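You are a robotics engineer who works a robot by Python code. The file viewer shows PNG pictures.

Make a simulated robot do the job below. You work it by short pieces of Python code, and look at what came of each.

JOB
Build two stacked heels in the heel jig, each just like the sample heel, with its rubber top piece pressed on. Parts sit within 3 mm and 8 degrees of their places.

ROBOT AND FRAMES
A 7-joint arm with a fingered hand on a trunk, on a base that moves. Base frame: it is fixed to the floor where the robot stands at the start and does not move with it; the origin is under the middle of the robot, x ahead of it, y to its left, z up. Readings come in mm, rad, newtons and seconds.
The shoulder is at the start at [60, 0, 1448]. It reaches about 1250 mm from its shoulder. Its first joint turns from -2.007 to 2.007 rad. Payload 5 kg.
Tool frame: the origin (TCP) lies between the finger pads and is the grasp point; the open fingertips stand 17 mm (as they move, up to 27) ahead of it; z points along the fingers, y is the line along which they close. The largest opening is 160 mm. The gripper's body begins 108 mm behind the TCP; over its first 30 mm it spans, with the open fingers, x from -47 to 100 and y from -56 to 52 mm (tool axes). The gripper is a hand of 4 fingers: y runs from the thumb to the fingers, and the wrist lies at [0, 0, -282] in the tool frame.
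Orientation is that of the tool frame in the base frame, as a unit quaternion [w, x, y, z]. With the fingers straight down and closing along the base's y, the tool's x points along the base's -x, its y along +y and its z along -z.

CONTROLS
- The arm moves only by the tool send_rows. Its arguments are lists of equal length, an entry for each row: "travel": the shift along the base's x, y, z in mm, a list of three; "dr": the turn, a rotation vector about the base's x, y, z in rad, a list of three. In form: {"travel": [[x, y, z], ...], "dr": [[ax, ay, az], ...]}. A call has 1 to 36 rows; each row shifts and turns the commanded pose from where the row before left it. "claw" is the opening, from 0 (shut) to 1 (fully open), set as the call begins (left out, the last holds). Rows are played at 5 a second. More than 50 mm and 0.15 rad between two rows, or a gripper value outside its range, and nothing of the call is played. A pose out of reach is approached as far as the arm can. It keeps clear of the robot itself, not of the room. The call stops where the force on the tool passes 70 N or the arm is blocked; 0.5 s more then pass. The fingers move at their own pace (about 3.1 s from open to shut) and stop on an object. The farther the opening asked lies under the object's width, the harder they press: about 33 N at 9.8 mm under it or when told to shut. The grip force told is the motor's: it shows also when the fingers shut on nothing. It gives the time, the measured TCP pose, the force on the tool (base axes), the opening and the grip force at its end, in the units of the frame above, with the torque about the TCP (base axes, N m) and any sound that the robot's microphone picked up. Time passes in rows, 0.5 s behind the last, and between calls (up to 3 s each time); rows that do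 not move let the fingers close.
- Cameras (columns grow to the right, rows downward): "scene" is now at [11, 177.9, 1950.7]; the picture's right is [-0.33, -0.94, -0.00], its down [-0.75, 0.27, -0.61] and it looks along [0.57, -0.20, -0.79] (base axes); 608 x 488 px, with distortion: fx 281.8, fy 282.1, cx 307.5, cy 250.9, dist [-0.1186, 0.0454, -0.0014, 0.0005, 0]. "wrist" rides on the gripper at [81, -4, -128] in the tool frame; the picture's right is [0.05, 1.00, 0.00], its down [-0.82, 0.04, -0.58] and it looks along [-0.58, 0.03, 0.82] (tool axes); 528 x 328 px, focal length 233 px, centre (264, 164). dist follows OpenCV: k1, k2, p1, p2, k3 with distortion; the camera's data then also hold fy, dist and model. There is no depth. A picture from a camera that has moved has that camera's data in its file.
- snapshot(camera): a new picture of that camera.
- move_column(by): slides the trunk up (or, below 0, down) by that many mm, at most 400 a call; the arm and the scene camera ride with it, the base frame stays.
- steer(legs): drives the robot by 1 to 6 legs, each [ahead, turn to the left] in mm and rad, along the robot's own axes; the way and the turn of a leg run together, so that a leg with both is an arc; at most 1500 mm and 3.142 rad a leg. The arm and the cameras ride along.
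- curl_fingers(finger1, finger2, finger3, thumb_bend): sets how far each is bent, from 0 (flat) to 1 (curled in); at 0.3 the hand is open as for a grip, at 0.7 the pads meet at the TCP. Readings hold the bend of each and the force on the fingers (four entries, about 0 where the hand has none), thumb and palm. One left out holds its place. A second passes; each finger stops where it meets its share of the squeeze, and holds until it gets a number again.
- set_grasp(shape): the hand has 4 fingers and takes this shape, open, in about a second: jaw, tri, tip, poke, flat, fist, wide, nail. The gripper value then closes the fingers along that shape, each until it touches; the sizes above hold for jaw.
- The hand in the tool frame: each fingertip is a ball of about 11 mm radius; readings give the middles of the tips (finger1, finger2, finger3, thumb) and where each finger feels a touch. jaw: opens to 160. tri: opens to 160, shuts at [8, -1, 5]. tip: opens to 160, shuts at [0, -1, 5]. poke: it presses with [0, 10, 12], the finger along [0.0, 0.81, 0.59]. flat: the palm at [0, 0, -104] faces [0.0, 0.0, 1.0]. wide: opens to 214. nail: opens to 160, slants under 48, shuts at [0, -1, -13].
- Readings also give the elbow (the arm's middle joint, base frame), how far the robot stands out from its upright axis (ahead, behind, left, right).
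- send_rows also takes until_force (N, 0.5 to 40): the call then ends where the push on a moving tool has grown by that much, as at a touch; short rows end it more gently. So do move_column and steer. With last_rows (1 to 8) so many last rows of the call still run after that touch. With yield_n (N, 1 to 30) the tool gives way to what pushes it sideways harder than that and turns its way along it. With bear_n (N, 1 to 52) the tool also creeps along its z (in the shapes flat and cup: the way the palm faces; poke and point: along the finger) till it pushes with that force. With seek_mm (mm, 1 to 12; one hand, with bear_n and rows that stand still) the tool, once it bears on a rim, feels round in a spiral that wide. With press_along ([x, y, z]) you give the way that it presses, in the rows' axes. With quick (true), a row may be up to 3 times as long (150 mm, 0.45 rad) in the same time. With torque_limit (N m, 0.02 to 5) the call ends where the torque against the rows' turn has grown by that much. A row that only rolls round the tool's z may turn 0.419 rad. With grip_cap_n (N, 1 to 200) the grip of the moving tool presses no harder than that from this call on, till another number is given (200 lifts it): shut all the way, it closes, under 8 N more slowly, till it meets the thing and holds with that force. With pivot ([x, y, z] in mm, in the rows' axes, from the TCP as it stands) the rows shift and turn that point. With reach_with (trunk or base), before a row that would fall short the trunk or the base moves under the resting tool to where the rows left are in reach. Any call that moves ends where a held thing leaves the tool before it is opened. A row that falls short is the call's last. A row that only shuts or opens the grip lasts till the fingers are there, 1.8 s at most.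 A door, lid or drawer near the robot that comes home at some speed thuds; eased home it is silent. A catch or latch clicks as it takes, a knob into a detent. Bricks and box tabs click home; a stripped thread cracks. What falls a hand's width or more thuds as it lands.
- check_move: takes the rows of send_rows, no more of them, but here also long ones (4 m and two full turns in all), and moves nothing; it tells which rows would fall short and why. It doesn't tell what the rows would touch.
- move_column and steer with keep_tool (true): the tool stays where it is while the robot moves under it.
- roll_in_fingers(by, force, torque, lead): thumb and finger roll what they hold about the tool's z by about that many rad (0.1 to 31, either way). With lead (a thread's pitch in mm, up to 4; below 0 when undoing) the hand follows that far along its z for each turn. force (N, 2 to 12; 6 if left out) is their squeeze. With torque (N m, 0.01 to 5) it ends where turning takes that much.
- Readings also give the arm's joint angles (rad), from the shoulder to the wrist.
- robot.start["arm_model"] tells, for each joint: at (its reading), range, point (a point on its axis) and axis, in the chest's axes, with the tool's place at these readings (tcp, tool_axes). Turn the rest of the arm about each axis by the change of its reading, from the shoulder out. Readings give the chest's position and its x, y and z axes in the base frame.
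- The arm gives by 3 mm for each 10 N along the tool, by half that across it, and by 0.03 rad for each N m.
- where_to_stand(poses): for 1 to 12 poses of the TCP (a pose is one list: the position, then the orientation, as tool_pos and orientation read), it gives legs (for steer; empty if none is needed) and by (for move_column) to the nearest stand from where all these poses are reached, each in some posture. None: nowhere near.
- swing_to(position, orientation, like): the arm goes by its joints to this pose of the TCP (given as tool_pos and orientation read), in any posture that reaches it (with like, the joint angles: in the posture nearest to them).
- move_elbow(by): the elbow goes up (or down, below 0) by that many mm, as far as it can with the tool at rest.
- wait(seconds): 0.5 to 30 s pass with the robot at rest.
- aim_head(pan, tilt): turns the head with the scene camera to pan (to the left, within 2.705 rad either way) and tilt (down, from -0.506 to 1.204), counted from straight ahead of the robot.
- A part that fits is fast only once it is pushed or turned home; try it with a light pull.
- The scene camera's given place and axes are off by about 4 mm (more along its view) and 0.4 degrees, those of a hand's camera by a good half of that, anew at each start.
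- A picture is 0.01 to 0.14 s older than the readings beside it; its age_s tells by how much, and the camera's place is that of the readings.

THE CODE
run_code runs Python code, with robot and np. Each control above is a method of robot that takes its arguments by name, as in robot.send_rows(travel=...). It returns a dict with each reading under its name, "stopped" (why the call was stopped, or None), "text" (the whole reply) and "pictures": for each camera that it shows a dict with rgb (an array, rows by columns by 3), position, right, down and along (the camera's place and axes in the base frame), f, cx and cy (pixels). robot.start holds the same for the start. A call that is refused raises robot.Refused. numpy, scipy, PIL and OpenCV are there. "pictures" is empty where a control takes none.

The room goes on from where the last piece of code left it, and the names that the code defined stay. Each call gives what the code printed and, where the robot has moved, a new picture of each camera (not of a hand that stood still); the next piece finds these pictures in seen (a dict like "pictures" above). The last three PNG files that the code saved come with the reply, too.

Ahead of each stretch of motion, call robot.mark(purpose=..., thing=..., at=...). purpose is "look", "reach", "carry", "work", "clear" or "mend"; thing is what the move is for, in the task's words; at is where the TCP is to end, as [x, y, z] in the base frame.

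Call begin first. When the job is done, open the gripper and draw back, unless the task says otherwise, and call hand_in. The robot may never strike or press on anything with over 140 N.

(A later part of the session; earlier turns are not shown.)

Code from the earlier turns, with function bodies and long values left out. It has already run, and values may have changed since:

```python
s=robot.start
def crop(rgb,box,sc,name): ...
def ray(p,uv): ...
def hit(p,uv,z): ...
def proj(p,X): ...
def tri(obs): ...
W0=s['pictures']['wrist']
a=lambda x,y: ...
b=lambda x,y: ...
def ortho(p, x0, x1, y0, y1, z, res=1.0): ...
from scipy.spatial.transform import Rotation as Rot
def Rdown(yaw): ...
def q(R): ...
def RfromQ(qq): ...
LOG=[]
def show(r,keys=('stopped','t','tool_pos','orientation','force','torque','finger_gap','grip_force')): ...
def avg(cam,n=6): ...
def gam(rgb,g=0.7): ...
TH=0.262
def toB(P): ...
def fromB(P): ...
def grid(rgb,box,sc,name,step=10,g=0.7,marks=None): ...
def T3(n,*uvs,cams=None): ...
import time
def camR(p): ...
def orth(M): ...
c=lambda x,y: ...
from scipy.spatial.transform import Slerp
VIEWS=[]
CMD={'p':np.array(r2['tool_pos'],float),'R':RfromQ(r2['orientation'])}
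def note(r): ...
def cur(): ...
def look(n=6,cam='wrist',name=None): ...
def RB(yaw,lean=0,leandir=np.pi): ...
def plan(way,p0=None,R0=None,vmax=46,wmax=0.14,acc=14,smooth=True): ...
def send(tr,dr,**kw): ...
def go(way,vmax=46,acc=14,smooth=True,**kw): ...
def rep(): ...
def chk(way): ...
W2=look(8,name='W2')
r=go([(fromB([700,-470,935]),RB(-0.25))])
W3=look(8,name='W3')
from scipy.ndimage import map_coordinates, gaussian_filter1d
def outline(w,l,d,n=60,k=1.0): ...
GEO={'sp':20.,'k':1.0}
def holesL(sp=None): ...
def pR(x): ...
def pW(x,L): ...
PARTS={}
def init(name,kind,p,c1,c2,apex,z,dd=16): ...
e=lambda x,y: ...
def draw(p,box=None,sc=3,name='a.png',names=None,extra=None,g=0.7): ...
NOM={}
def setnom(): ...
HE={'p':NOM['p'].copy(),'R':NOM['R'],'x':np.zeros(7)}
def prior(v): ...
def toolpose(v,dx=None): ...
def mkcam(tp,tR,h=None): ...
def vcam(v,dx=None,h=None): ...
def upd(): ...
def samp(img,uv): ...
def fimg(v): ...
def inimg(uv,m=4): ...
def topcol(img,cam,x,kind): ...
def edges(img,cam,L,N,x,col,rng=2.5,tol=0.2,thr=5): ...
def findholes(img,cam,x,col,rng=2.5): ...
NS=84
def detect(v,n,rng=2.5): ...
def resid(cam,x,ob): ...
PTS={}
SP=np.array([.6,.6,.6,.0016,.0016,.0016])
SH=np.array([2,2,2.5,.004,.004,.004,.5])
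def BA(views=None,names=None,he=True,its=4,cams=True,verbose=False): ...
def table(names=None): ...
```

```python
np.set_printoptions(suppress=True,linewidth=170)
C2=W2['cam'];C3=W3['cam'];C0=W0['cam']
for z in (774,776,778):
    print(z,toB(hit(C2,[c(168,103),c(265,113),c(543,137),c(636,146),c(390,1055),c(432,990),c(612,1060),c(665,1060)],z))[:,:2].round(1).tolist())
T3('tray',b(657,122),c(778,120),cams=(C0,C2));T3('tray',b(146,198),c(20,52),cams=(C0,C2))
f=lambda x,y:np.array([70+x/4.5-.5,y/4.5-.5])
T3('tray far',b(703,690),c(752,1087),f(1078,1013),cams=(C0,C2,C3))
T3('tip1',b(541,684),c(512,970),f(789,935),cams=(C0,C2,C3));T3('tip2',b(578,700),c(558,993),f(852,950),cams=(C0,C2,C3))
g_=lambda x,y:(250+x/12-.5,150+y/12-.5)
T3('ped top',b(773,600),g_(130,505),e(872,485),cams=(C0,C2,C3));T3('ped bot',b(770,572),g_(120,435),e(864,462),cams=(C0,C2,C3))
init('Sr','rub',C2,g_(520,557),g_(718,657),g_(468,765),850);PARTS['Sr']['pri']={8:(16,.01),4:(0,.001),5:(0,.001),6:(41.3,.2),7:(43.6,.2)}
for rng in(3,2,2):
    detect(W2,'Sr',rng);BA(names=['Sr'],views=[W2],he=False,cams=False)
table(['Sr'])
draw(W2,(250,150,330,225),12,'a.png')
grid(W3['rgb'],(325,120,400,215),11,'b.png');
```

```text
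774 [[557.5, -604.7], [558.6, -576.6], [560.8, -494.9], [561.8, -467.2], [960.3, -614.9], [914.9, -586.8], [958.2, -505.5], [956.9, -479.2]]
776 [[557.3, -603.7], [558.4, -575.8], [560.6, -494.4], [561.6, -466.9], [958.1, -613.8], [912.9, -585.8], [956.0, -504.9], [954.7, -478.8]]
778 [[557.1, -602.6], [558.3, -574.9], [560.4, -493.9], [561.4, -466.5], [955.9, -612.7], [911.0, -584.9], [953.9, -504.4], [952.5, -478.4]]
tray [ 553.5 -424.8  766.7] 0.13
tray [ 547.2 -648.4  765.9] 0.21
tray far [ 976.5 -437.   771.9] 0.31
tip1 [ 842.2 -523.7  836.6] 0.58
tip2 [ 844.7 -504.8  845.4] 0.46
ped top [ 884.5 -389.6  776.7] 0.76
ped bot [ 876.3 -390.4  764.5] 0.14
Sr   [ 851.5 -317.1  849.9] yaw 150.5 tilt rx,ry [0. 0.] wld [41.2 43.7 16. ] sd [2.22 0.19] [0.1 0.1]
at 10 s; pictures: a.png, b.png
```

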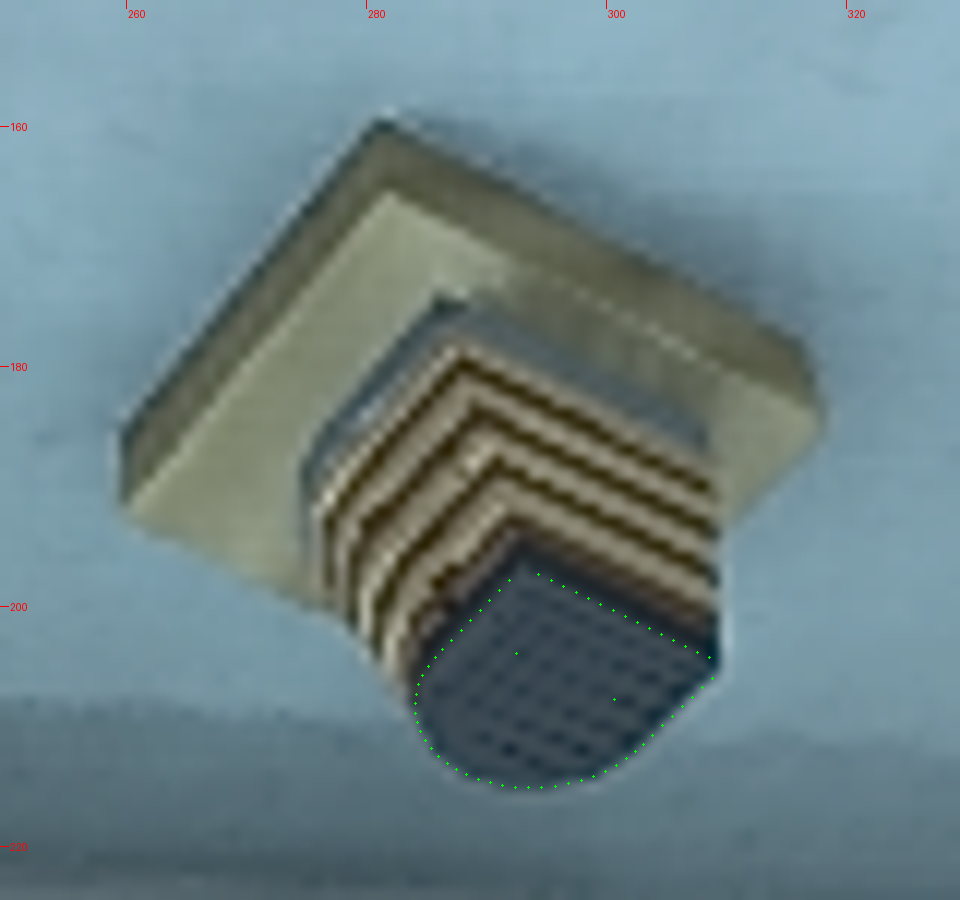

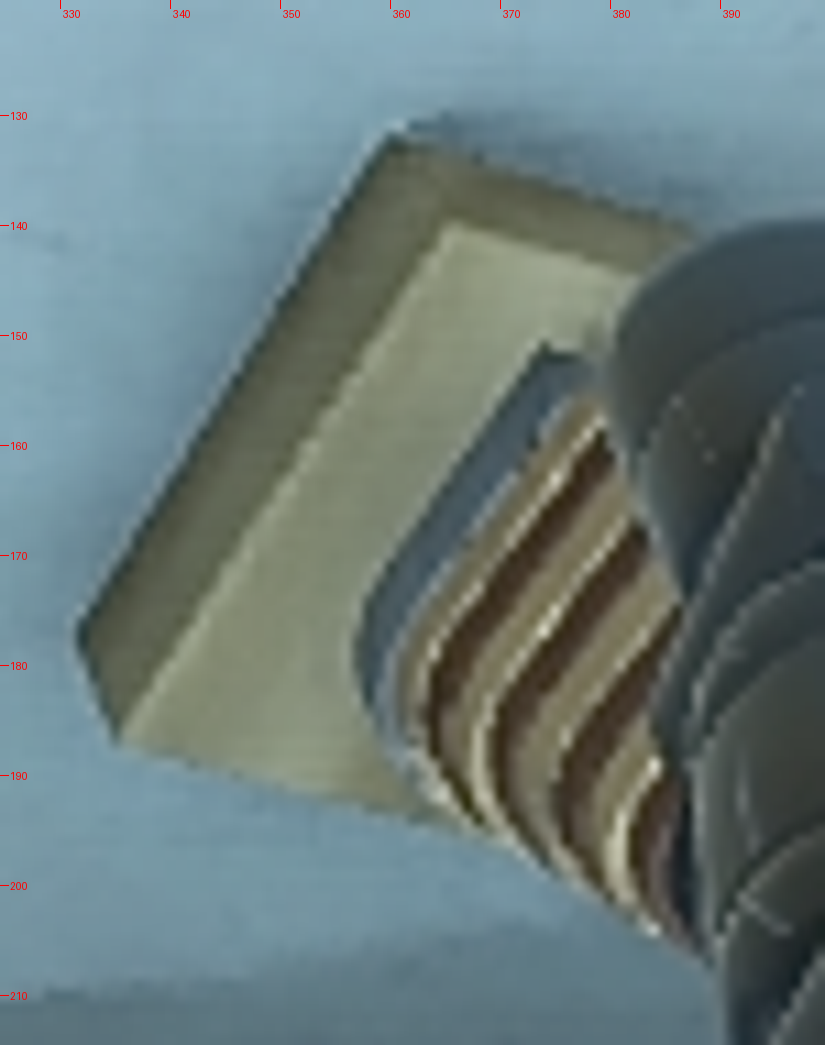

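```python
PARTS['Sr']['on']=False
def gpose(x,cx_,cy_,h,alpha=0,roll=0,lean=0):
    """tool pose for a pinch on part x: ball line through (cx_,cy_,h) in the part frame; alpha: tool x relative to part x"""
    Rl=Rot.from_euler('z',alpha)*Rot.from_euler('x',np.pi)*Rot.from_euler('x',roll)*Rot.from_euler('y',lean)
    R=pR(x)*Rl
    return pW(x,np.array([cx_,cy_,h]))-R.apply([0,-1,5.2]),R
x=PARTS['Rp']['x'];gp,gR=gpose(x,-12,0,2)
print(toB(gp),gR.apply([0,0,1]),toB(gR.apply([1,0,0])))
pre=gp-gR.apply([0,0,62])
for L in([30,124,-14],[-30,124,-14],[0,53,6],[0,-55,4]):print(toB(pre+gR.apply(L)).round(),toB(gp+gR.apply(L)).round())
r=go([(pre,gR)],claw=84/160)
print(r['fingertips'])
W4=look(8,name='W4');upd()
for rng in(4,2.5):
    for n in PARTS:
        if PARTS[n]['on']:detect(W4,n,rng)
    BA(verbose=True)
table();draw(W4,None,2.6,'a.png');
```

```text
[ 857.94799114 -509.73538585  793.12488849] [-0.0278098   0.18652324 -0.98205687] [-0.89440246  0.44253061  0.06489138]
[ 885. -402.  892.] [ 886. -390.  831.]
[ 939. -429.  888.] [ 940. -417.  827.]
[ 880. -474.  858.] [ 882. -462.  797.]
[ 832. -569.  840.] [ 833. -557.  779.]
B [ 854.4 -521.5  852.9] err [-2.2 -0.1 -1.1] [0.003 0.007 0.001] F [-0.3, 0.7, 0.4] gap 84.5 grip 0.0 j [0.841, 1.072, 0.269, 1.122, -0.089, 1.079, -1.758] 
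[[29.6, 123.0, -14.2], [-0.2, 47.1, 6.4], [-30.7, 122.7, -14.2], [0.3, -58.4, 3.9]]
rms 0.72 2730 HE [ 0.7428 -0.1934  0.0135 -0.0011  0.0019  0.0009  0.0043] [1.5845 1.5643 2.2417 0.0029 0.002  0.0021 0.4458]
rms 0.7 2728 HE [ 0.566  -0.3298 -0.0583 -0.0006  0.0021  0.0009 -0.0187] [1.5848 1.5639 2.2414 0.0028 0.002  0.0021 0.4458]
Rb1  [ 584.8 -532.7  773.6] yaw 175.2 tilt rx,ry [-1.   0.4] wld [51.5 55.9 15.6] sd [2.34 0.35] [0.9 0.6]
Rt1  [ 620.  -463.   779.7] yaw -176.7 tilt rx,ry [14.  -0.5] wld [49.5 53.9 16.1] sd [2.32 0.24] [0.9 0.7]
Rb2  [ 670.7 -549.6  773.6] yaw -88.0 tilt rx,ry [0.3 0.7] wld [46.8 51.4 16.1] sd [2.33 0.22] [0.6 0.8]
Rb3  [ 638.5 -617.8  778.7] yaw -0.6 tilt rx,ry [11.1  0.2] wld [55.5 61.8 16. ] sd [2.37 0.55] [0.6 0.3]
Rb4  [ 739.7 -476.7  781.1] yaw 136.9 tilt rx,ry [-0.3 -0.1] wld [55.3 61.8 15.9] sd [2.35 0.3 ] [0.6 0.8]
Rr   [ 702.3 -626.2  779.7] yaw -2.4 tilt rx,ry [12.3  0.1] wld [41.2 43.5 16. ] sd [2.39 0.75] [1.1 0.7]
Rb5  [ 848.3 -586.4  782.9] yaw -89.7 tilt rx,ry [ -1.1 -17.6] wld [43.5 46.6 16.3] sd [2.4  0.36] [0.6 0.7]
Rb6  [ 940.8 -564.   777.6] yaw 81.0 tilt rx,ry [-0.5 10.5] wld [52.1 56.4 16. ] sd [2.52 0.78] [0.7 0.5]
Rt2  [ 781.4 -579.5  781.6] yaw 79.6 tilt rx,ry [-0.6 -0.3] wld [57.7 64.2 16. ] sd [2.35 0.21] [0.3 0.4]
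Rp   [ 846.8 -503.6  785.9] yaw 153.3 tilt rx,ry [-10.2  -3.8] wld [59.7 65.8 16. ] sd [2.44 0.27] [0.5 1. ]
Sr   [ 851.6 -316.6  849.3] yaw 150.5 tilt rx,ry [0. 0.] wld [41.2 43.7 16. ] sd [3.32 0.19] [0.1 0.1]
at 12 s; pictures: scene, wrist, a.png
```

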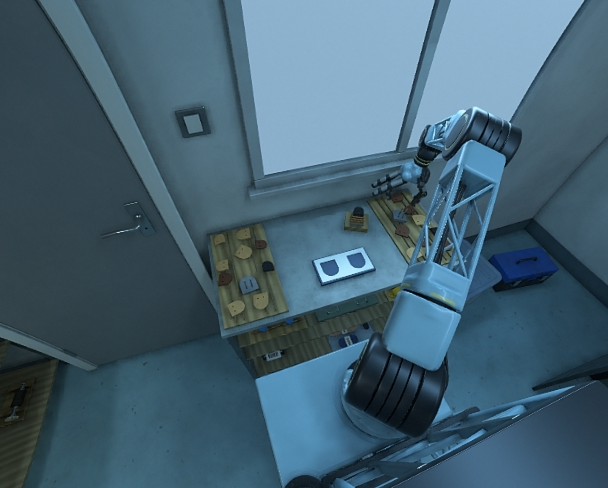

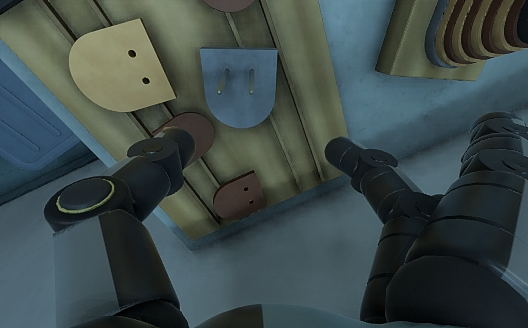

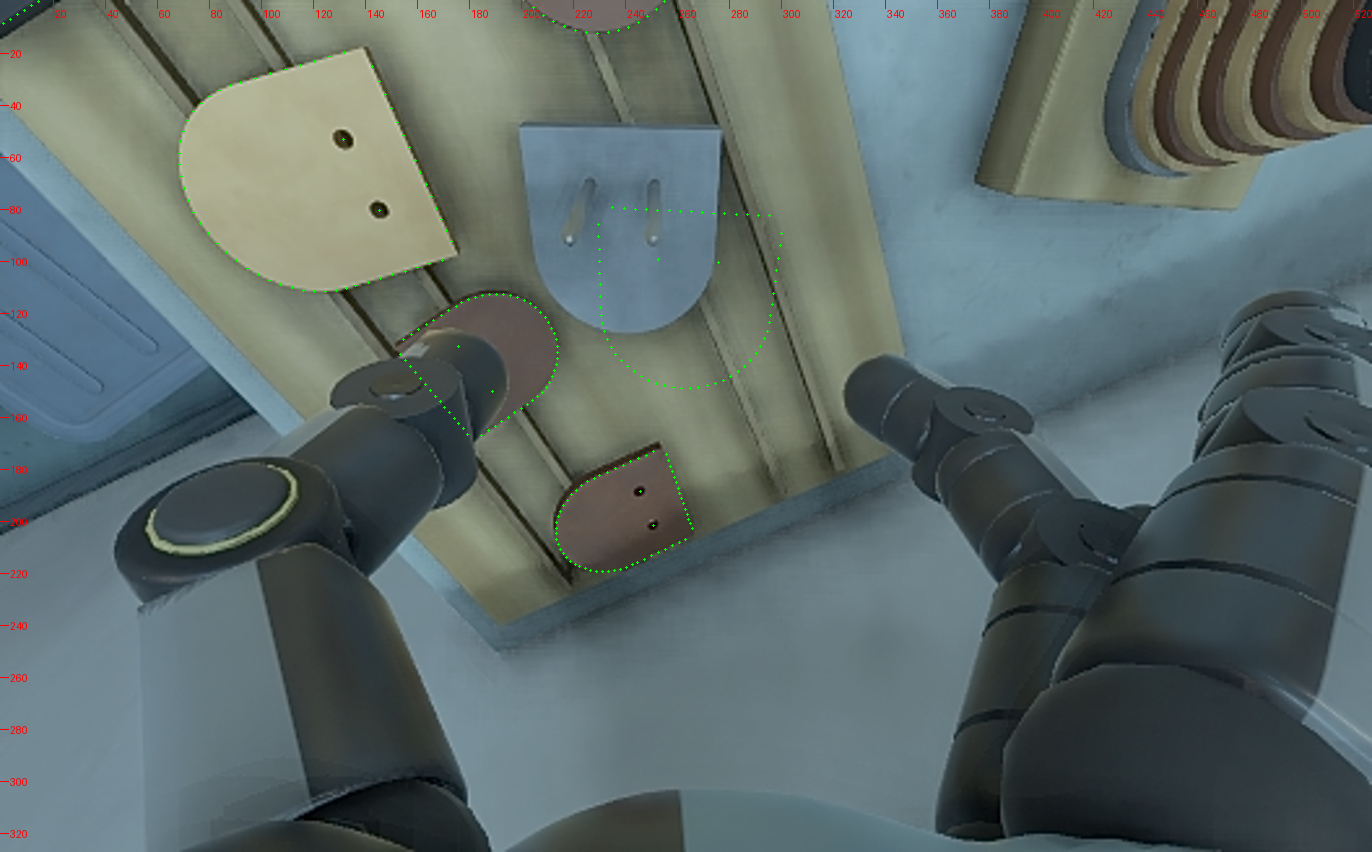

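```python
C4=W4['cam']
init('Rp2','plate',C4,e(521,127),e(721,130),e(628,333),790)
PARTS['Rp2']['pri']={8:(16,.01),6:(59.7,.1),7:(66.3,.3)}
print({n:len(o[0]) for n,o in W4['obs'].items()})
PARTS['Rp']['on']=False
for rng in(5,4,3,2,2):
    detect(W4,'Rp2',rng);BA(names=['Rp2'],views=[W4],he=False,cams=False)
table(['Rp','Rp2'])
x=PARTS['Rp2']['x']
ex=[proj(C4,pW(x,np.array([[0,y,z] for y in(-10,10) for z in(0,20,40,55)])))]
draw(W4,(170,20,320,170),7,'a.png',extra=ex)
S4=avg('scene',8);grid(S4['rgb'],(360,170,450,260),11,'b.png',marks=[proj(S4,pW(PARTS['Rp']['x'],outline(60,66,16,24)[0]))])
print(LOG[-1]['text'])
```

```text
{'Rb5': 59, 'Rb6': 56, 'Rt2': 84}
Rp   [ 846.8 -503.6  785.9] yaw 153.3 tilt rx,ry [-10.2  -3.8] wld [59.7 65.8 16. ] sd [2.44 0.27] [0.5 1. ]
Rp2  [ 816.3 -512.4  784.5] yaw 154.9 tilt rx,ry [-8.4 -2.9] wld [59.7 66.3 16. ] sd [0.61 0.1 ] [1.1 0.9]
t: 11.7
tool_pos: [960.3, -282.4, 852.9]
orientation: [-0.027, 0.101, 0.99, 0.093]
force: [-0.3, 0.7, 0.4]
torque: [-0.02, 0.02, 0.0]
finger_gap: 84.5
grip_force: 0.0
shape: tip
bend: [0.04, 0.52, 0.04, 0.47]
finger forces: [0.1, 0.0, 0.0, 0.0, 0.0, 0.1]
fingertips: [[29.6, 123.0, -14.2], [-0.2, 47.1, 6.4], [-30.7, 122.7, -14.2], [0.3, -58.4, 3.9]]
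joint angles: [0.841, 1.072, 0.269, 1.122, -0.089, 1.079, -1.758]
elbow: [586.4, -207.5, 1350.6]
joints allow a turn about the tool's z of: [5.236, -1.571]
trunk travel left (down, up): [-504.0, 486.0]
robot x, y, heading: [135.9, 20.9, 0.259]
stands out: [816.0, 310.0, 350.0, 623.0]
chest position: [138.1, 18.1, 1149.6]
chest axes: [[0.9665, 0.2567, 0.0], [-0.2567, 0.9665, 0.0001], [0.0, -0.0001, 1.0]]
head pan, tilt: [-0.34, 0.918]
at 12 s; pictures: a.png, b.png
```

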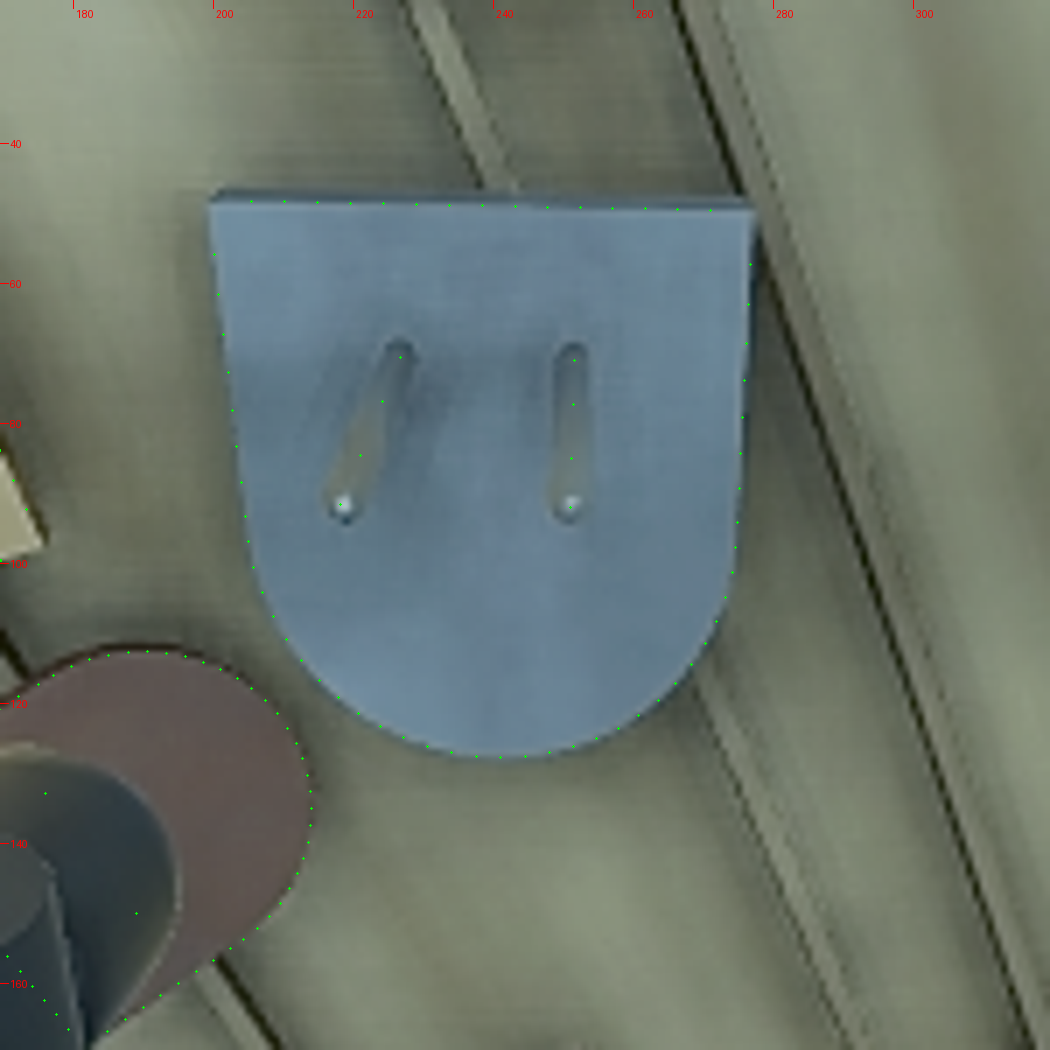

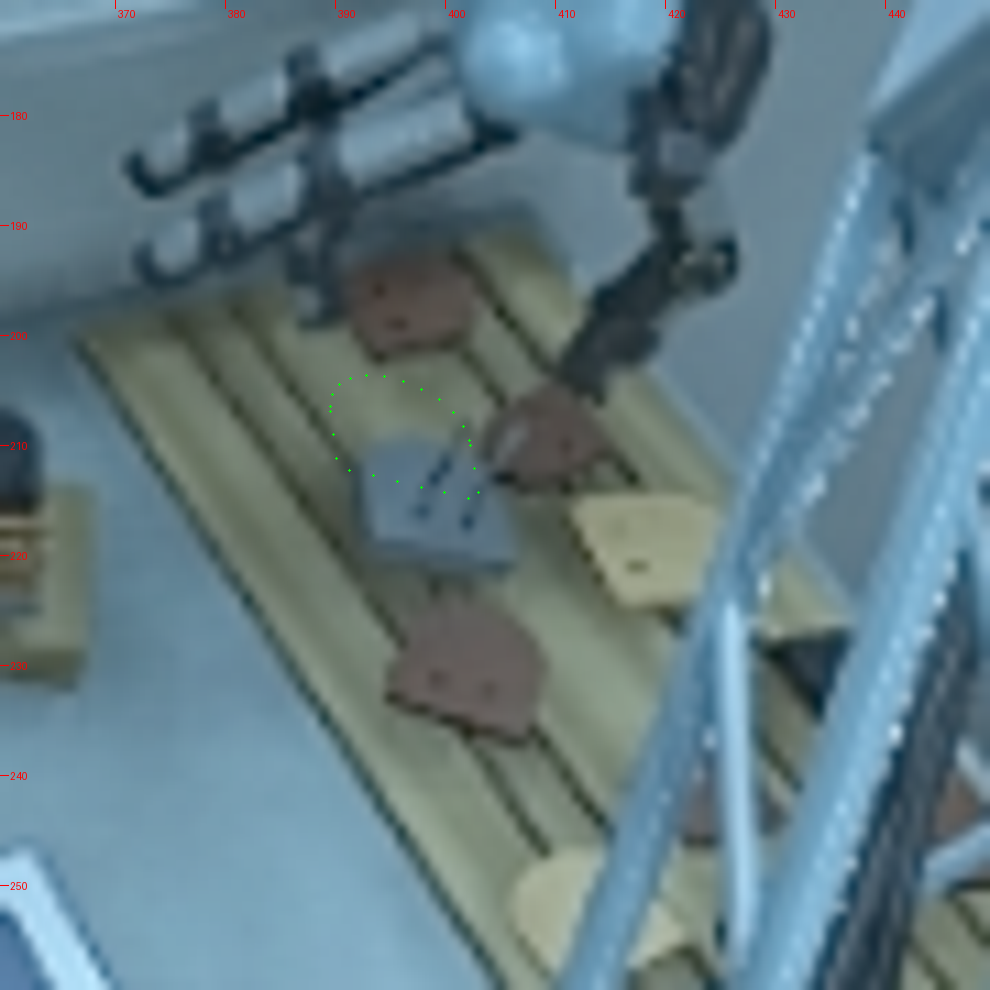

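```python
W4b=avg('wrist',8)
D=np.abs(W4b['rgb'].astype(float)-W4['rgb']).mean(2);print(D[40:135,195:285].max(),D[40:135,195:285].mean(),D.mean())
T_LIFT=6.;ZB=767.6;ZR=775.5
THK={'tan':6.,'brown':6.,'plate':10.,'rub':8.}
RIBS=[(-604,558,-.027),(-576,558,-.027),(-494.5,560,-.027),(-467,561,-.027)]
def ribpts(r_,z):
    u=np.arange(r_[1],965,12.);return fromB(np.c_[u,r_[0]+r_[2]*(u-r_[1]),np.full_like(u,z)])
tips=W4['tp']+W4['tR'].apply(W4['tips'])
ex=[proj(C4,ribpts(r_,ZR)) for r_ in RIBS]
th=np.linspace(0,2*np.pi,24)
for t_ in tips:
    d_=t_-C4['position'];d_/=np.linalg.norm(d_);e1=np.cross(d_,[0,0,1]);e1/=np.linalg.norm(e1);e2=np.cross(d_,e1)
    ex.append(proj(C4,t_+11*(np.outer(np.cos(th),e1)+np.outer(np.sin(th),e2))))
draw(W4,(100,0,400,240),4.4,'a.png',extra=ex,g=.55);
```

```text
3.6666666666666665 1.8917348927875244 1.7505870442227147
at 12 s; pictures: a.png
```

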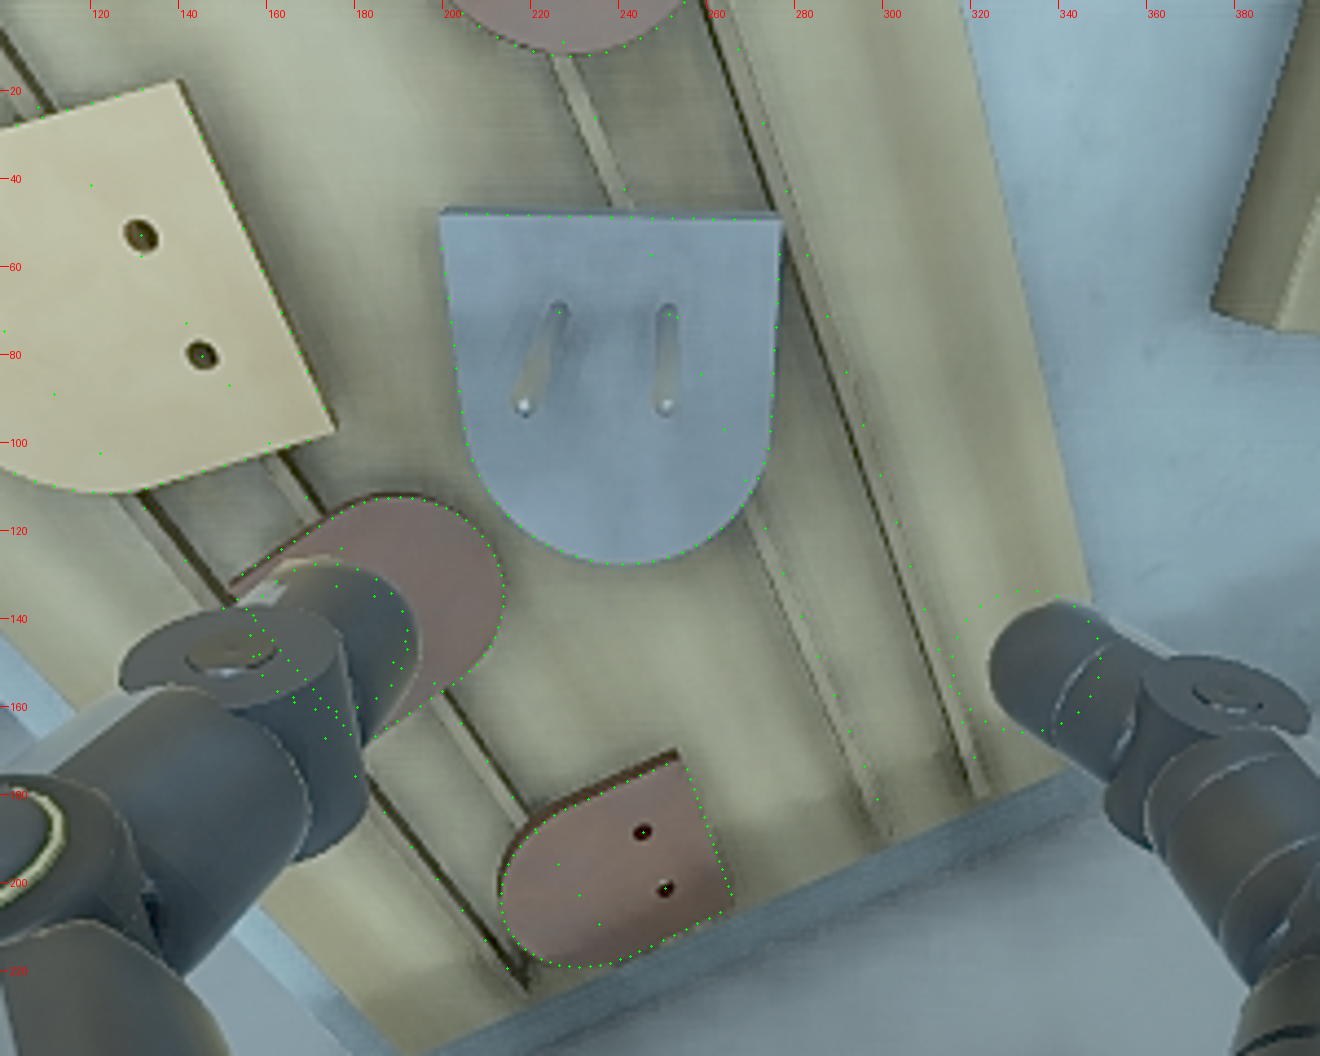

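```python
CT=mkcam(np.zeros(3),Rot.identity())
def onx(uv,x0):
    d=ray(CT,uv);o=CT['position'];return (o+d*((x0-o[0])/d[:,:1])).round(0)
print('g84 finger dip,pip',onx([(377,158),(425,207)],12),'thumb',onx([(152,148),(86,195)],14),'tips',onx([(339,151),(177,146)],0))
print('g160 finger',onx([(412,163),(420,209)],12),'thumb',onx([(110,145),(101,191)],14))
print('idle',onx([(512,128),(515,163)],42))
def sdD(L,w,l,d,t):
    xc=d-l+w/2;x_,y_,z_=L[...,0],L[...,1],L[...,2]
    qx=x_-d;qy=np.abs(y_)-w/2
    s2=np.where(x_<xc,np.hypot(x_-xc,y_)-w/2,np.hypot(np.maximum(qx,0),np.maximum(qy,0))+np.minimum(np.maximum(qx,qy),0))
    qz=np.abs(z_+t/2)-t/2
    return np.hypot(np.maximum(s2,0),np.maximum(qz,0))+np.minimum(np.maximum(s2,qz),0)
def sdBox(L,h):
    q_=np.abs(L)-h;return np.linalg.norm(np.maximum(q_,0),axis=-1)+np.minimum(q_.max(-1),0)
STACKS={}  # name -> (x (pose of plate top), height of stack above plate top)
def obst(X,skip=()):
    """distances of points X (n,3) to each obstacle"""
    B=toB(X);o={}
    o['board']=X[:,2]-ZB
    ds=[]
    for v0,u0,sl in RIBS:
        dv=np.maximum(np.abs(B[:,1]-(v0+sl*(B[:,0]-u0)))-2,0);du=np.maximum(np.maximum(u0-B[:,0],B[:,0]-u0-408),0);dz=np.maximum(X[:,2]-ZR,0)
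        ds.append(np.sqrt(dv**2+dz**2+du**2))
    o['rib']=np.min(ds,0)
    uu=B[:,0]-.027*(B[:,1]-90)
    o['wall']=1022-uu
    o['sill']=sdBox(np.c_[uu-1005,B[:,1]+450,X[:,2]-930],np.array([33,548,20]))
    o['frame']=sdBox(np.c_[uu-1010,B[:,1]+450,X[:,2]-1400],np.array([25,530,460]))
    for n,P in PARTS.items():
        if n in skip or not P['on']:continue
        x=P['x'];L=pR(x).inv().apply(X-x[:3]);o[n]=sdD(L,*x[6:9],THK[P['kind']])
        if P['kind']=='plate':o[n]=np.minimum(o[n],sdBox(L-[0,0,28],np.array([1.5,11.5,28])))
    x=PARTS['Sr']['x'];L=pR(x).inv().apply(X-x[:3])
    o['sample']=np.minimum(sdD(L,58,64,16,70),sdBox(L-[-17,0,-78],np.array([50,50,11])))
    for n,(x,h) in STACKS.items():
        if n in skip:continue
        L=pR(x).inv().apply(X-x[:3]);o[n]=np.minimum(sdD(L-[0,0,h],max(60-h*.3,42),max(66.5-h*.36,44),16,h+10),sdBox(L-[0,0,28],np.array([1.5,11.5,28])))
        o[n]=np.minimum(o[n],sdD(L-[0,0,h/2],max(60-h*.15,42),max(66.5-h*.18,44),16,h/2+10))
    return o
GT={0:(10,-12),84.5:(47.1,-58.4),159.8:(89.7,-92.7)}
def tipsy(g):
    ks=sorted(GT);m=np.polyval(np.polyfit(ks,[(GT[k][0]+GT[k][1])/2 for k in ks],2),g)
    return m+g/2+10.7,m-g/2-10.7
print([np.round(tipsy(g),1) for g in(45,60,70)])
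```

```text
g84 finger dip,pip [[ 12.  63. -20.]
 [ 12.  69. -57.]] thumb [[ 14. -60. -22.]
 [ 14. -71. -59.]] tips [[  0.  52.   6.]
 [  0. -56.   3.]]
g160 finger [[ 12.  82. -23.]
 [ 12.  66. -58.]] thumb [[ 14. -82. -21.]
 [ 14. -67. -57.]]
idle [[ 42. 104. -38.]
 [ 42.  80. -66.]]
[array([ 28.5, -37.9]), array([ 35.4, -46. ]), array([ 40.1, -51.3])]
at 12 s; pictures: none, as the robot has not moved
```

```python
def handS(g):
    yf,yt=tipsy(g);k=(g-84.5)
    f_=[(0,yf,6.3,11),(0,61+.3*k,-21,12),(0,66-.02*k,-57,15),(0,45,-104,17)]
    t_=[(0,yt,4,11),(0,-62-.31*k,-22,15),(0,-73+.03*k,-59,21),(0,-42,-110,22)]
    chains=[f_,t_]+[[(sx,123.5,-14.3,11),(sx,102,-38,13),(sx,78,-66,15),(sx,45,-104,17)] for sx in(30,-30)]
    S=[]
    for ch in chains:
        ch=np.array(ch,float);S+=[ch[0]]
    for ch in chains:
        ch=np.array(ch,float)
        for i in range(3):S+=[ch[i]*(1-t)+ch[i+1]*t for t in((.5,1) if i==0 else (.33,.67,1))]
    S+=[(sx,sy,z,25) for sx in(-25,25) for sy in(-32,32) for z in(-125,-160)]+[(0,0,z,52) for z in(-190,-230,-282,-330)]+[(81,-4,-135,28),(55,-4,-140,25)]
    return np.array(S,float)
def clear(p,R,g,skip=(),tips=True):
    S=handS(g);S=S if tips else S[2:]
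    o=obst(p+R.apply(S[:,:3]),skip);m={k:(v-S[:,3]).min() for k,v in o.items()};k=min(m,key=m.get);return m[k],k
def search(n,margin=4.,place=None,top=6,alphas=None,leans=(0,),mincl=.3,hs=(-2,0,1,2,3,4,5,6,7),nb=1.5,bodycl=6):
    P=PARTS[n];x=P['x'];w,l,d=x[6:9];t=THK[P['kind']]
    xc=d-l+w/2;A1=w*(d-xc);A2=np.pi*w*w/8;com=np.array([(A1*(d+xc)/2+A2*(xc-2*w/(3*np.pi)))/(A1+A2),0])
    al,of,h1,h2=[a_.ravel() for a_ in np.meshgrid(np.radians(np.arange(0,360,5.)) if alphas is None else np.radians(alphas),np.arange(-14,14.1,2),hs,hs,indexing='ij')]
    ex=np.c_[np.cos(al),np.sin(al)];ey=np.c_[np.sin(al),-np.cos(al)]
    def ball(sg,h):
        lo=np.zeros(len(al));hi=np.full(len(al),70.)
        for _ in range(14):
            m=(lo+hi)/2;C=np.c_[com+ex*of[:,None]+sg*ey*m[:,None],h];out=sdD(C,w,l,d,t)>11;hi=np.where(out,m,hi);lo=np.where(out,lo,m)
        N=np.stack([sdD(C+np.eye(3)[j]*.05,w,l,d,t)-sdD(C-np.eye(3)[j]*.05,w,l,d,t) for j in range(3)],1);N/=np.linalg.norm(N,axis=1,keepdims=True)
        return C,N
    Cf,Nf=ball(1,h1);Ct,Nt=ball(-1,h2);cf=Cf-11*Nf;ct=Ct-11*Nt;u=cf-ct;u/=np.linalg.norm(u,axis=1,keepdims=True)
    ang=np.degrees(np.maximum(np.arccos(np.clip((u*Nf).sum(1),-1,1)),np.arccos(np.clip(-(u*Nt).sum(1),-1,1))))
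    corner=np.min([np.hypot(c_[:,0]-d,np.abs(c_[:,1])-w/2) for c_ in(cf,ct)],0)
    ok=(ang<42)&(corner>7)
    al,of,h1,h2,Cf,Ct,ang=[a_[ok] for a_ in(al,of,h1,h2,Cf,Ct,ang)]
    Wf=pW(x,Cf);Wt=pW(x,Ct);Y=Wf-Wt;gap=np.linalg.norm(Y,axis=1)-21.4;Y/=np.linalg.norm(Y,axis=1,keepdims=True)
    cg=np.full(len(al),99.);cn=cg.copy()
    for X in(Wf,Wt,Wf+Y*margin,Wt-Y*margin):
        for k,v in obst(X,(n,)).items():
            if k in('board','rib'):cg=np.minimum(cg,v-11)
            else:cn=np.minimum(cn,v-11)
    sc=np.maximum(ang,8)+.5*np.abs(of)+2*np.maximum(0,4-cn)+2*np.maximum(0,1.5-cg)+1.5*np.maximum(0,1-h1)+1.5*np.maximum(0,1-h2)
    sc+=(1-np.cos(al))*1.5
    sc[(cg<mincl)|(cn<nb)]=1e9
    out=[];used={}
    for i in np.argsort(sc)[:3000]:
        if sc[i]>1e8 or len(out)>=top:break
        key=int(round(np.degrees(al[i])/30))%12
        if used.get(key,0)>=40:continue
        used[key]=used.get(key,0)+1
        y_=Y[i];z_=np.array([0,0,-1.]);z_=z_-y_*(z_@y_);z_/=np.linalg.norm(z_);R0=Rot.from_matrix(np.stack([np.cross(y_,z_),y_,z_],1))*Rot.from_euler('x',-2.3/(gap[i]+21.4))
        for ln in leans:
            R=R0*Rot.from_euler('y',np.radians(ln));yf,yt=tipsy(gap[i]);p=(Wf[i]+Wt[i])/2-R.apply([0,(yf+yt)/2,5.15])
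            cb=min(clear(p,R,gap[i]+2*margin,(n,),False),clear(p+[0,0,40],R,gap[i]+2*margin,(n,),False))
            if cb[0]<bodycl:continue
            G=dict(n=n,p=p,R=R,gap=gap[i],ang=ang[i],al=np.degrees(al[i]),of=of[i],h=(h1[i],h2[i]),cg=cg[i],cn=cn[i],cb=cb,lean=ln,sc=sc[i],margin=margin)
            if place is not None:
                Rr=pR(place)*pR(x).inv();pp=place[:3]+Rr.apply(p-x[:3]);G['cp']=clear(pp,Rr*R,gap[i]+8,(n,),False)
                if G['cp'][0]<3:continue
            out.append(G);used[key]=99;break
    for G in out:print({k:(np.round(v,1).tolist() if k not in('cb','cp','n') else ((round(v[0],1),v[1]) if k!='n' else v)) for k,v in G.items() if k not in('p','R')})
    return out
PARTS['Rp_old']=PARTS.pop('Rp');PARTS['Rp']=PARTS.pop('Rp2')
for v in VIEWS:
    if 'Rp' in v['obs']:v['obs']['Rp_old']=v['obs'].pop('Rp')
W4['obs']['Rp']=W4['obs'].pop('Rp2')
t0=time.time();G=search('Rp',margin=4,nb=0,leans=(0,10,-10));print(time.time()-t0)
```

```text
{'n': 'Rp', 'gap': 67.2, 'ang': 8.4, 'al': 85.0, 'of': -4.0, 'h': [1, 1], 'cg': 2.3, 'cn': 2.2, 'cb': (np.float64(10.7), 'Rb4'), 'lean': 0, 'sc': 15.4, 'margin': 4}
{'n': 'Rp', 'gap': 67.2, 'ang': 8.4, 'al': 265.0, 'of': 4.0, 'h': [1, 1], 'cg': 2.3, 'cn': 2.2, 'cb': (np.float64(8.1), 'Rb6'), 'lean': -10, 'sc': 15.6, 'margin': 4}
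{'n': 'Rp', 'gap': 67.7, 'ang': 17.8, 'al': 75.0, 'of': 0.0, 'h': [1, 3], 'cg': 4.0, 'cn': 3.7, 'cb': (np.float64(10.2), 'Rb5'), 'lean': 0, 'sc': 19.5, 'margin': 4}
{'n': 'Rp', 'gap': 69.9, 'ang': 24.0, 'al': 250.0, 'of': 4.0, 'h': [4, 1], 'cg': 4.6, 'cn': 3.9, 'cb': (np.float64(8.1), 'Rb6'), 'lean': 0, 'sc': 28.2, 'margin': 4}
{'n': 'Rp', 'gap': 68.5, 'ang': 20.3, 'al': 285.0, 'of': -2.0, 'h': [1, 2], 'cg': 3.5, 'cn': 0.1, 'cb': (np.float64(6.4), 'Rb4'), 'lean': 0, 'sc': 30.2, 'margin': 4}
{'n': 'Rp', 'gap': 68.5, 'ang': 20.3, 'al': 105.0, 'of': 2.0, 'h': [2, 1], 'cg': 3.5, 'cn': 0.1, 'cb': (np.float64(8.0), 'Rb4'), 'lean': 0, 'sc': 31.0, 'margin': 4}
1.1544766426086426
at 12 s; pictures: none, as the robot has not moved
```

```python
def line(uu,z,v0=-800,v1=100):
    v=np.arange(v0,v1,10.);return fromB(np.c_[uu+.027*(v-90),v,np.full_like(v,z)])
Ls=[line(972,950),line(972,910),line(1022,764),line(1022,910)]
grid(W2['rgb'],(130,180,400,328),4.5,'a.png',marks=[proj(W2['cam'],l_) for l_ in Ls],g=.6)
grid(W0['rgb'],(130,230,400,328),4.5,'b.png',marks=[proj(W0['cam'],l_) for l_ in Ls],g=.6)
grid(S4['rgb'],(230,130,470,240),5,'c.png',marks=[proj(S4,l_) for l_ in Ls],g=.6);
```

```text
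at 12 s; pictures: a.png, b.png, c.png
```

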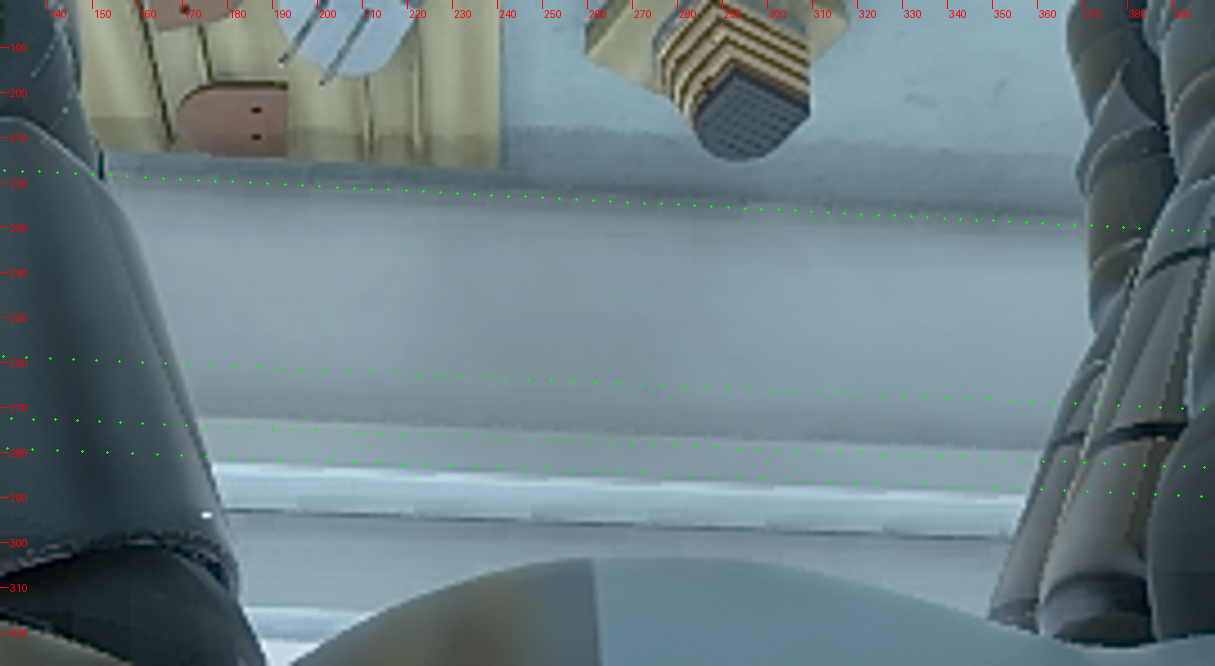

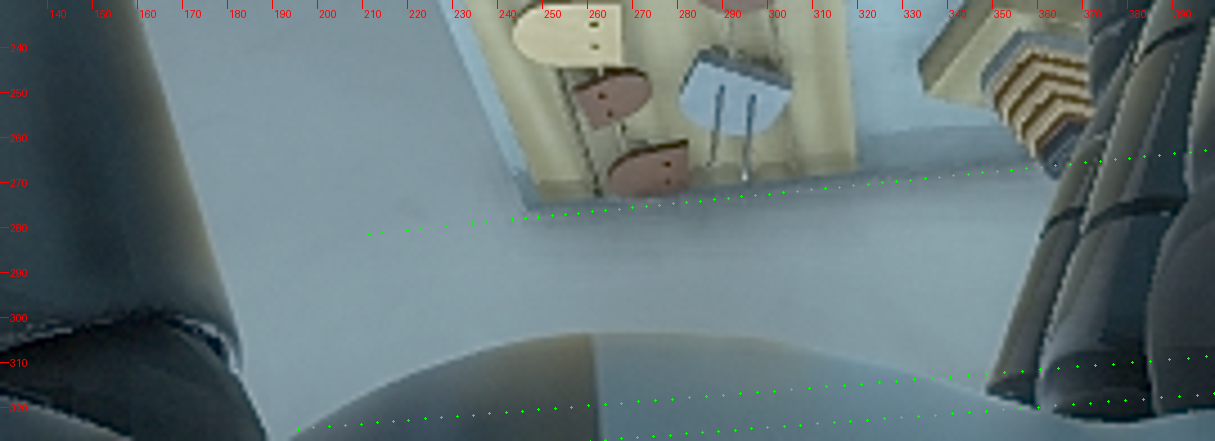

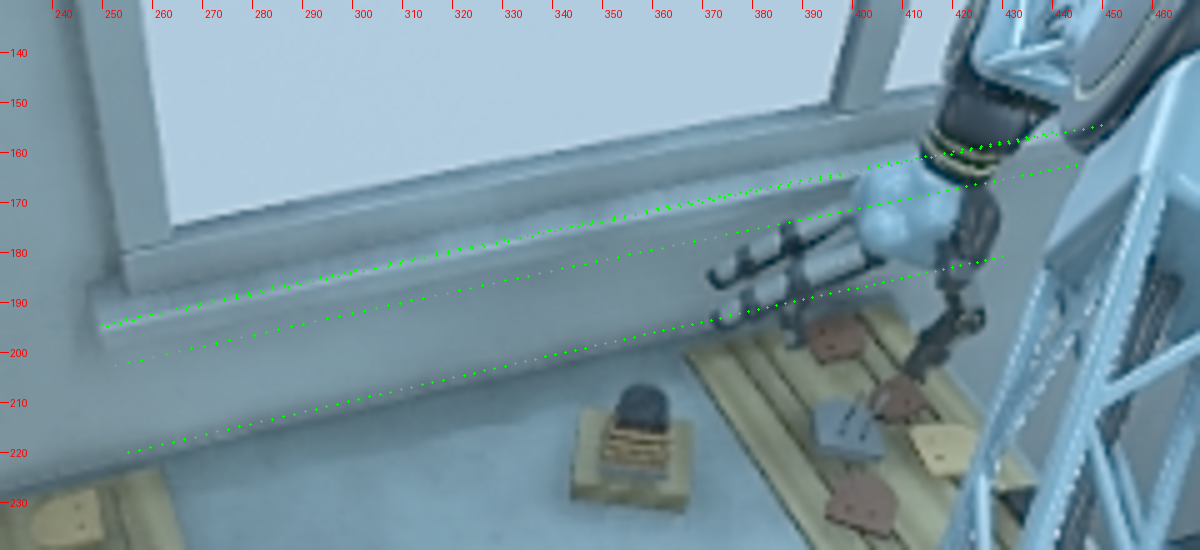

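```python
def pathclear(way,g0,g1=None,skip=(),held=None):
    tr,dr,PP,RR=plan(way,vmax=12,wmax=.04,acc=12);g1=g0 if g1 is None else g1;res={}
    for i in range(len(PP)):
        for g in {g0,g1}:
            S=handS(g);X=PP[i]+RR[i].apply(S[:,:3]);rad=S[:,3]
            if held is not None:
                X=np.vstack([X,PP[i]+RR[i].apply(held)]);rad=np.r_[rad,np.zeros(len(held))]
            for k,v in obst(X,skip).items():
                m=(v-rad).min()
                if m<res.get(k,(1e9,))[0]:res[k]=(round(float(m),1),round(i/(len(PP)-1),2))
    return sorted(res.items(),key=lambda kv:kv[1][0])[:4]
G=search('Rp',margin=4,nb=0,leans=(0,-5,-10,10),alphas=[255,260,265,270],top=3,bodycl=7)
g=G[0];pre=g['p']+[0,0,45]
print(toB(g['p']),pathclear([(pre,g['R'])],84,80))
chk([(pre,g['R'])])
```

```text
{'n': 'Rp', 'gap': 67.2, 'ang': 8.4, 'al': 265.0, 'of': 4.0, 'h': [1, 1], 'cg': 2.3, 'cn': 2.2, 'cb': (np.float64(8.1), 'Rb6'), 'lean': -10, 'sc': 15.6, 'margin': 4}
[ 838.80575882 -518.48276352  790.09506078] [('sill', (1.8, 0.33)), ('Rp', (5.1, 0.48)), ('wall', (20.4, 0.5)), ('frame', (29.7, 0.31))]
every row is in reach
fingertips at the last pose, as now bent (base frame): [[1072.0, -283.0, 839.0], [990.0, -295.0, 827.0], [1058.0, -340.0, 849.0], [888.0, -268.0, 833.0]]
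at 12 s; pictures: scene, wrist
```

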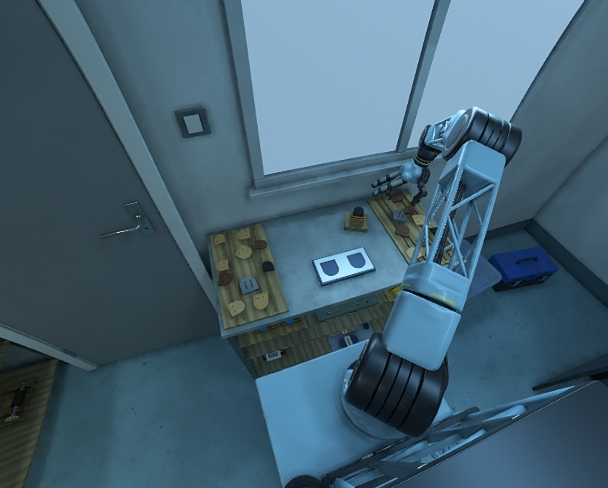

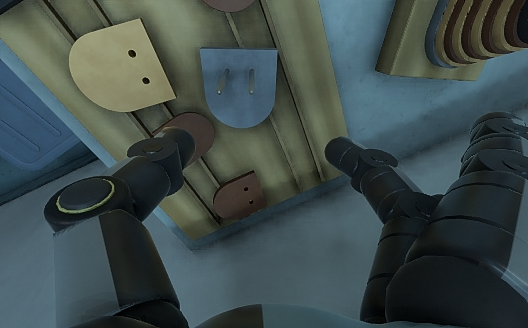

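```python
def mixR(Ra,Rb,t): return Slerp([0,1],Rot.concatenate([Ra,Rb]))(t)
way=[(fromB([828,-518,849]),mixR(CMD['R'],g['R'],.35)),(pre,g['R'])]
pc=pathclear(way,84,80);print(pc)
def refit(v,names=None,rngs=(4,2.5),**kw):
    upd()
    for rng in rngs:
        for n in (names or PARTS):
            if PARTS[n]['on']:detect(v,n,rng)
        BA(**kw)
    print({n:(len(o[0]),len(o[1]),round(float(np.sqrt(np.mean(np.minimum(resid(v['cam'],PARTS[n]['x'],o)**2,9)))),2)) for n,o in v.get('obs',{}).items()},'dx',v['dx'].round(4),'HE',HE['x'].round(4),HE['sd'][:3].round(2))
if pc[0][1][0]>8:
    r=go(way,claw=80/160);print(r['fingertips'])
    W5=look(8,name='W5');refit(W5,rngs=(6,4,2.5));table(['Rp','Rb4','Rt2','Rb5']);draw(W5,None,2.6,'a.png');
```

```text
[('sill', (15.3, 0.0)), ('Rp', (19.4, 0.17)), ('wall', (31.6, 1.0)), ('frame', (37.8, 0.0))]
B [ 838.4 -518.2  834.9] err [-0.4  0.2 -0.2] [ 0.002 -0.004  0.001] F [0.0, -0.1, 0.0] gap 80.0 grip 0.1 j [0.419, 1.019, -0.314, 1.297, 0.122, 0.873, -0.154] 
[[30.4, 124.2, -14.3], [-0.9, 49.4, 6.4], [-30.8, 123.9, -14.0], [-0.3, -53.3, 4.2]]
{'Rt1': (84, 2, 0.19), 'Rb3': (55, 2, 0.96), 'Rb4': (61, 2, 0.78), 'Rr': (83, 0, 1.33), 'Rb5': (84, 2, 1.2), 'Rb6': (55, 1, 0.62), 'Rt2': (82, 1, 0.24), 'Rp': (81, 0, 0.31)} dx [ 0.0721  0.2124  0.9127 -0.0007  0.0006  0.0004] HE [ 1.749  -1.7859 -1.1765 -0.0018  0.0022  0.0018  0.2529] [0.62 0.63 2.03]
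Rp   [ 814.9 -513.4  784.9] yaw 154.9 tilt rx,ry [-8.2 -3.4] wld [59.7 66.7 16. ] sd [2.05 0.09] [0.2 0.3]
Rb4  [ 738.2 -477.6  781.9] yaw 136.7 tilt rx,ry [0.1 0.1] wld [55.4 61.5 15.9] sd [2.03 0.17] [0.2 0.2]
Rt2  [ 780.  -580.6  781.8] yaw 79.5 tilt rx,ry [-0.2 -0. ] wld [57.9 64.1 16. ] sd [2.05 0.13] [0.2 0.2]
Rb5  [ 846.9 -587.2  783. ] yaw -87.6 tilt rx,ry [ -0.9 -16. ] wld [43.  46.3 16.3] sd [2.06 0.16] [0.3 0.5]
at 15 s; pictures: scene, wrist, a.png
```

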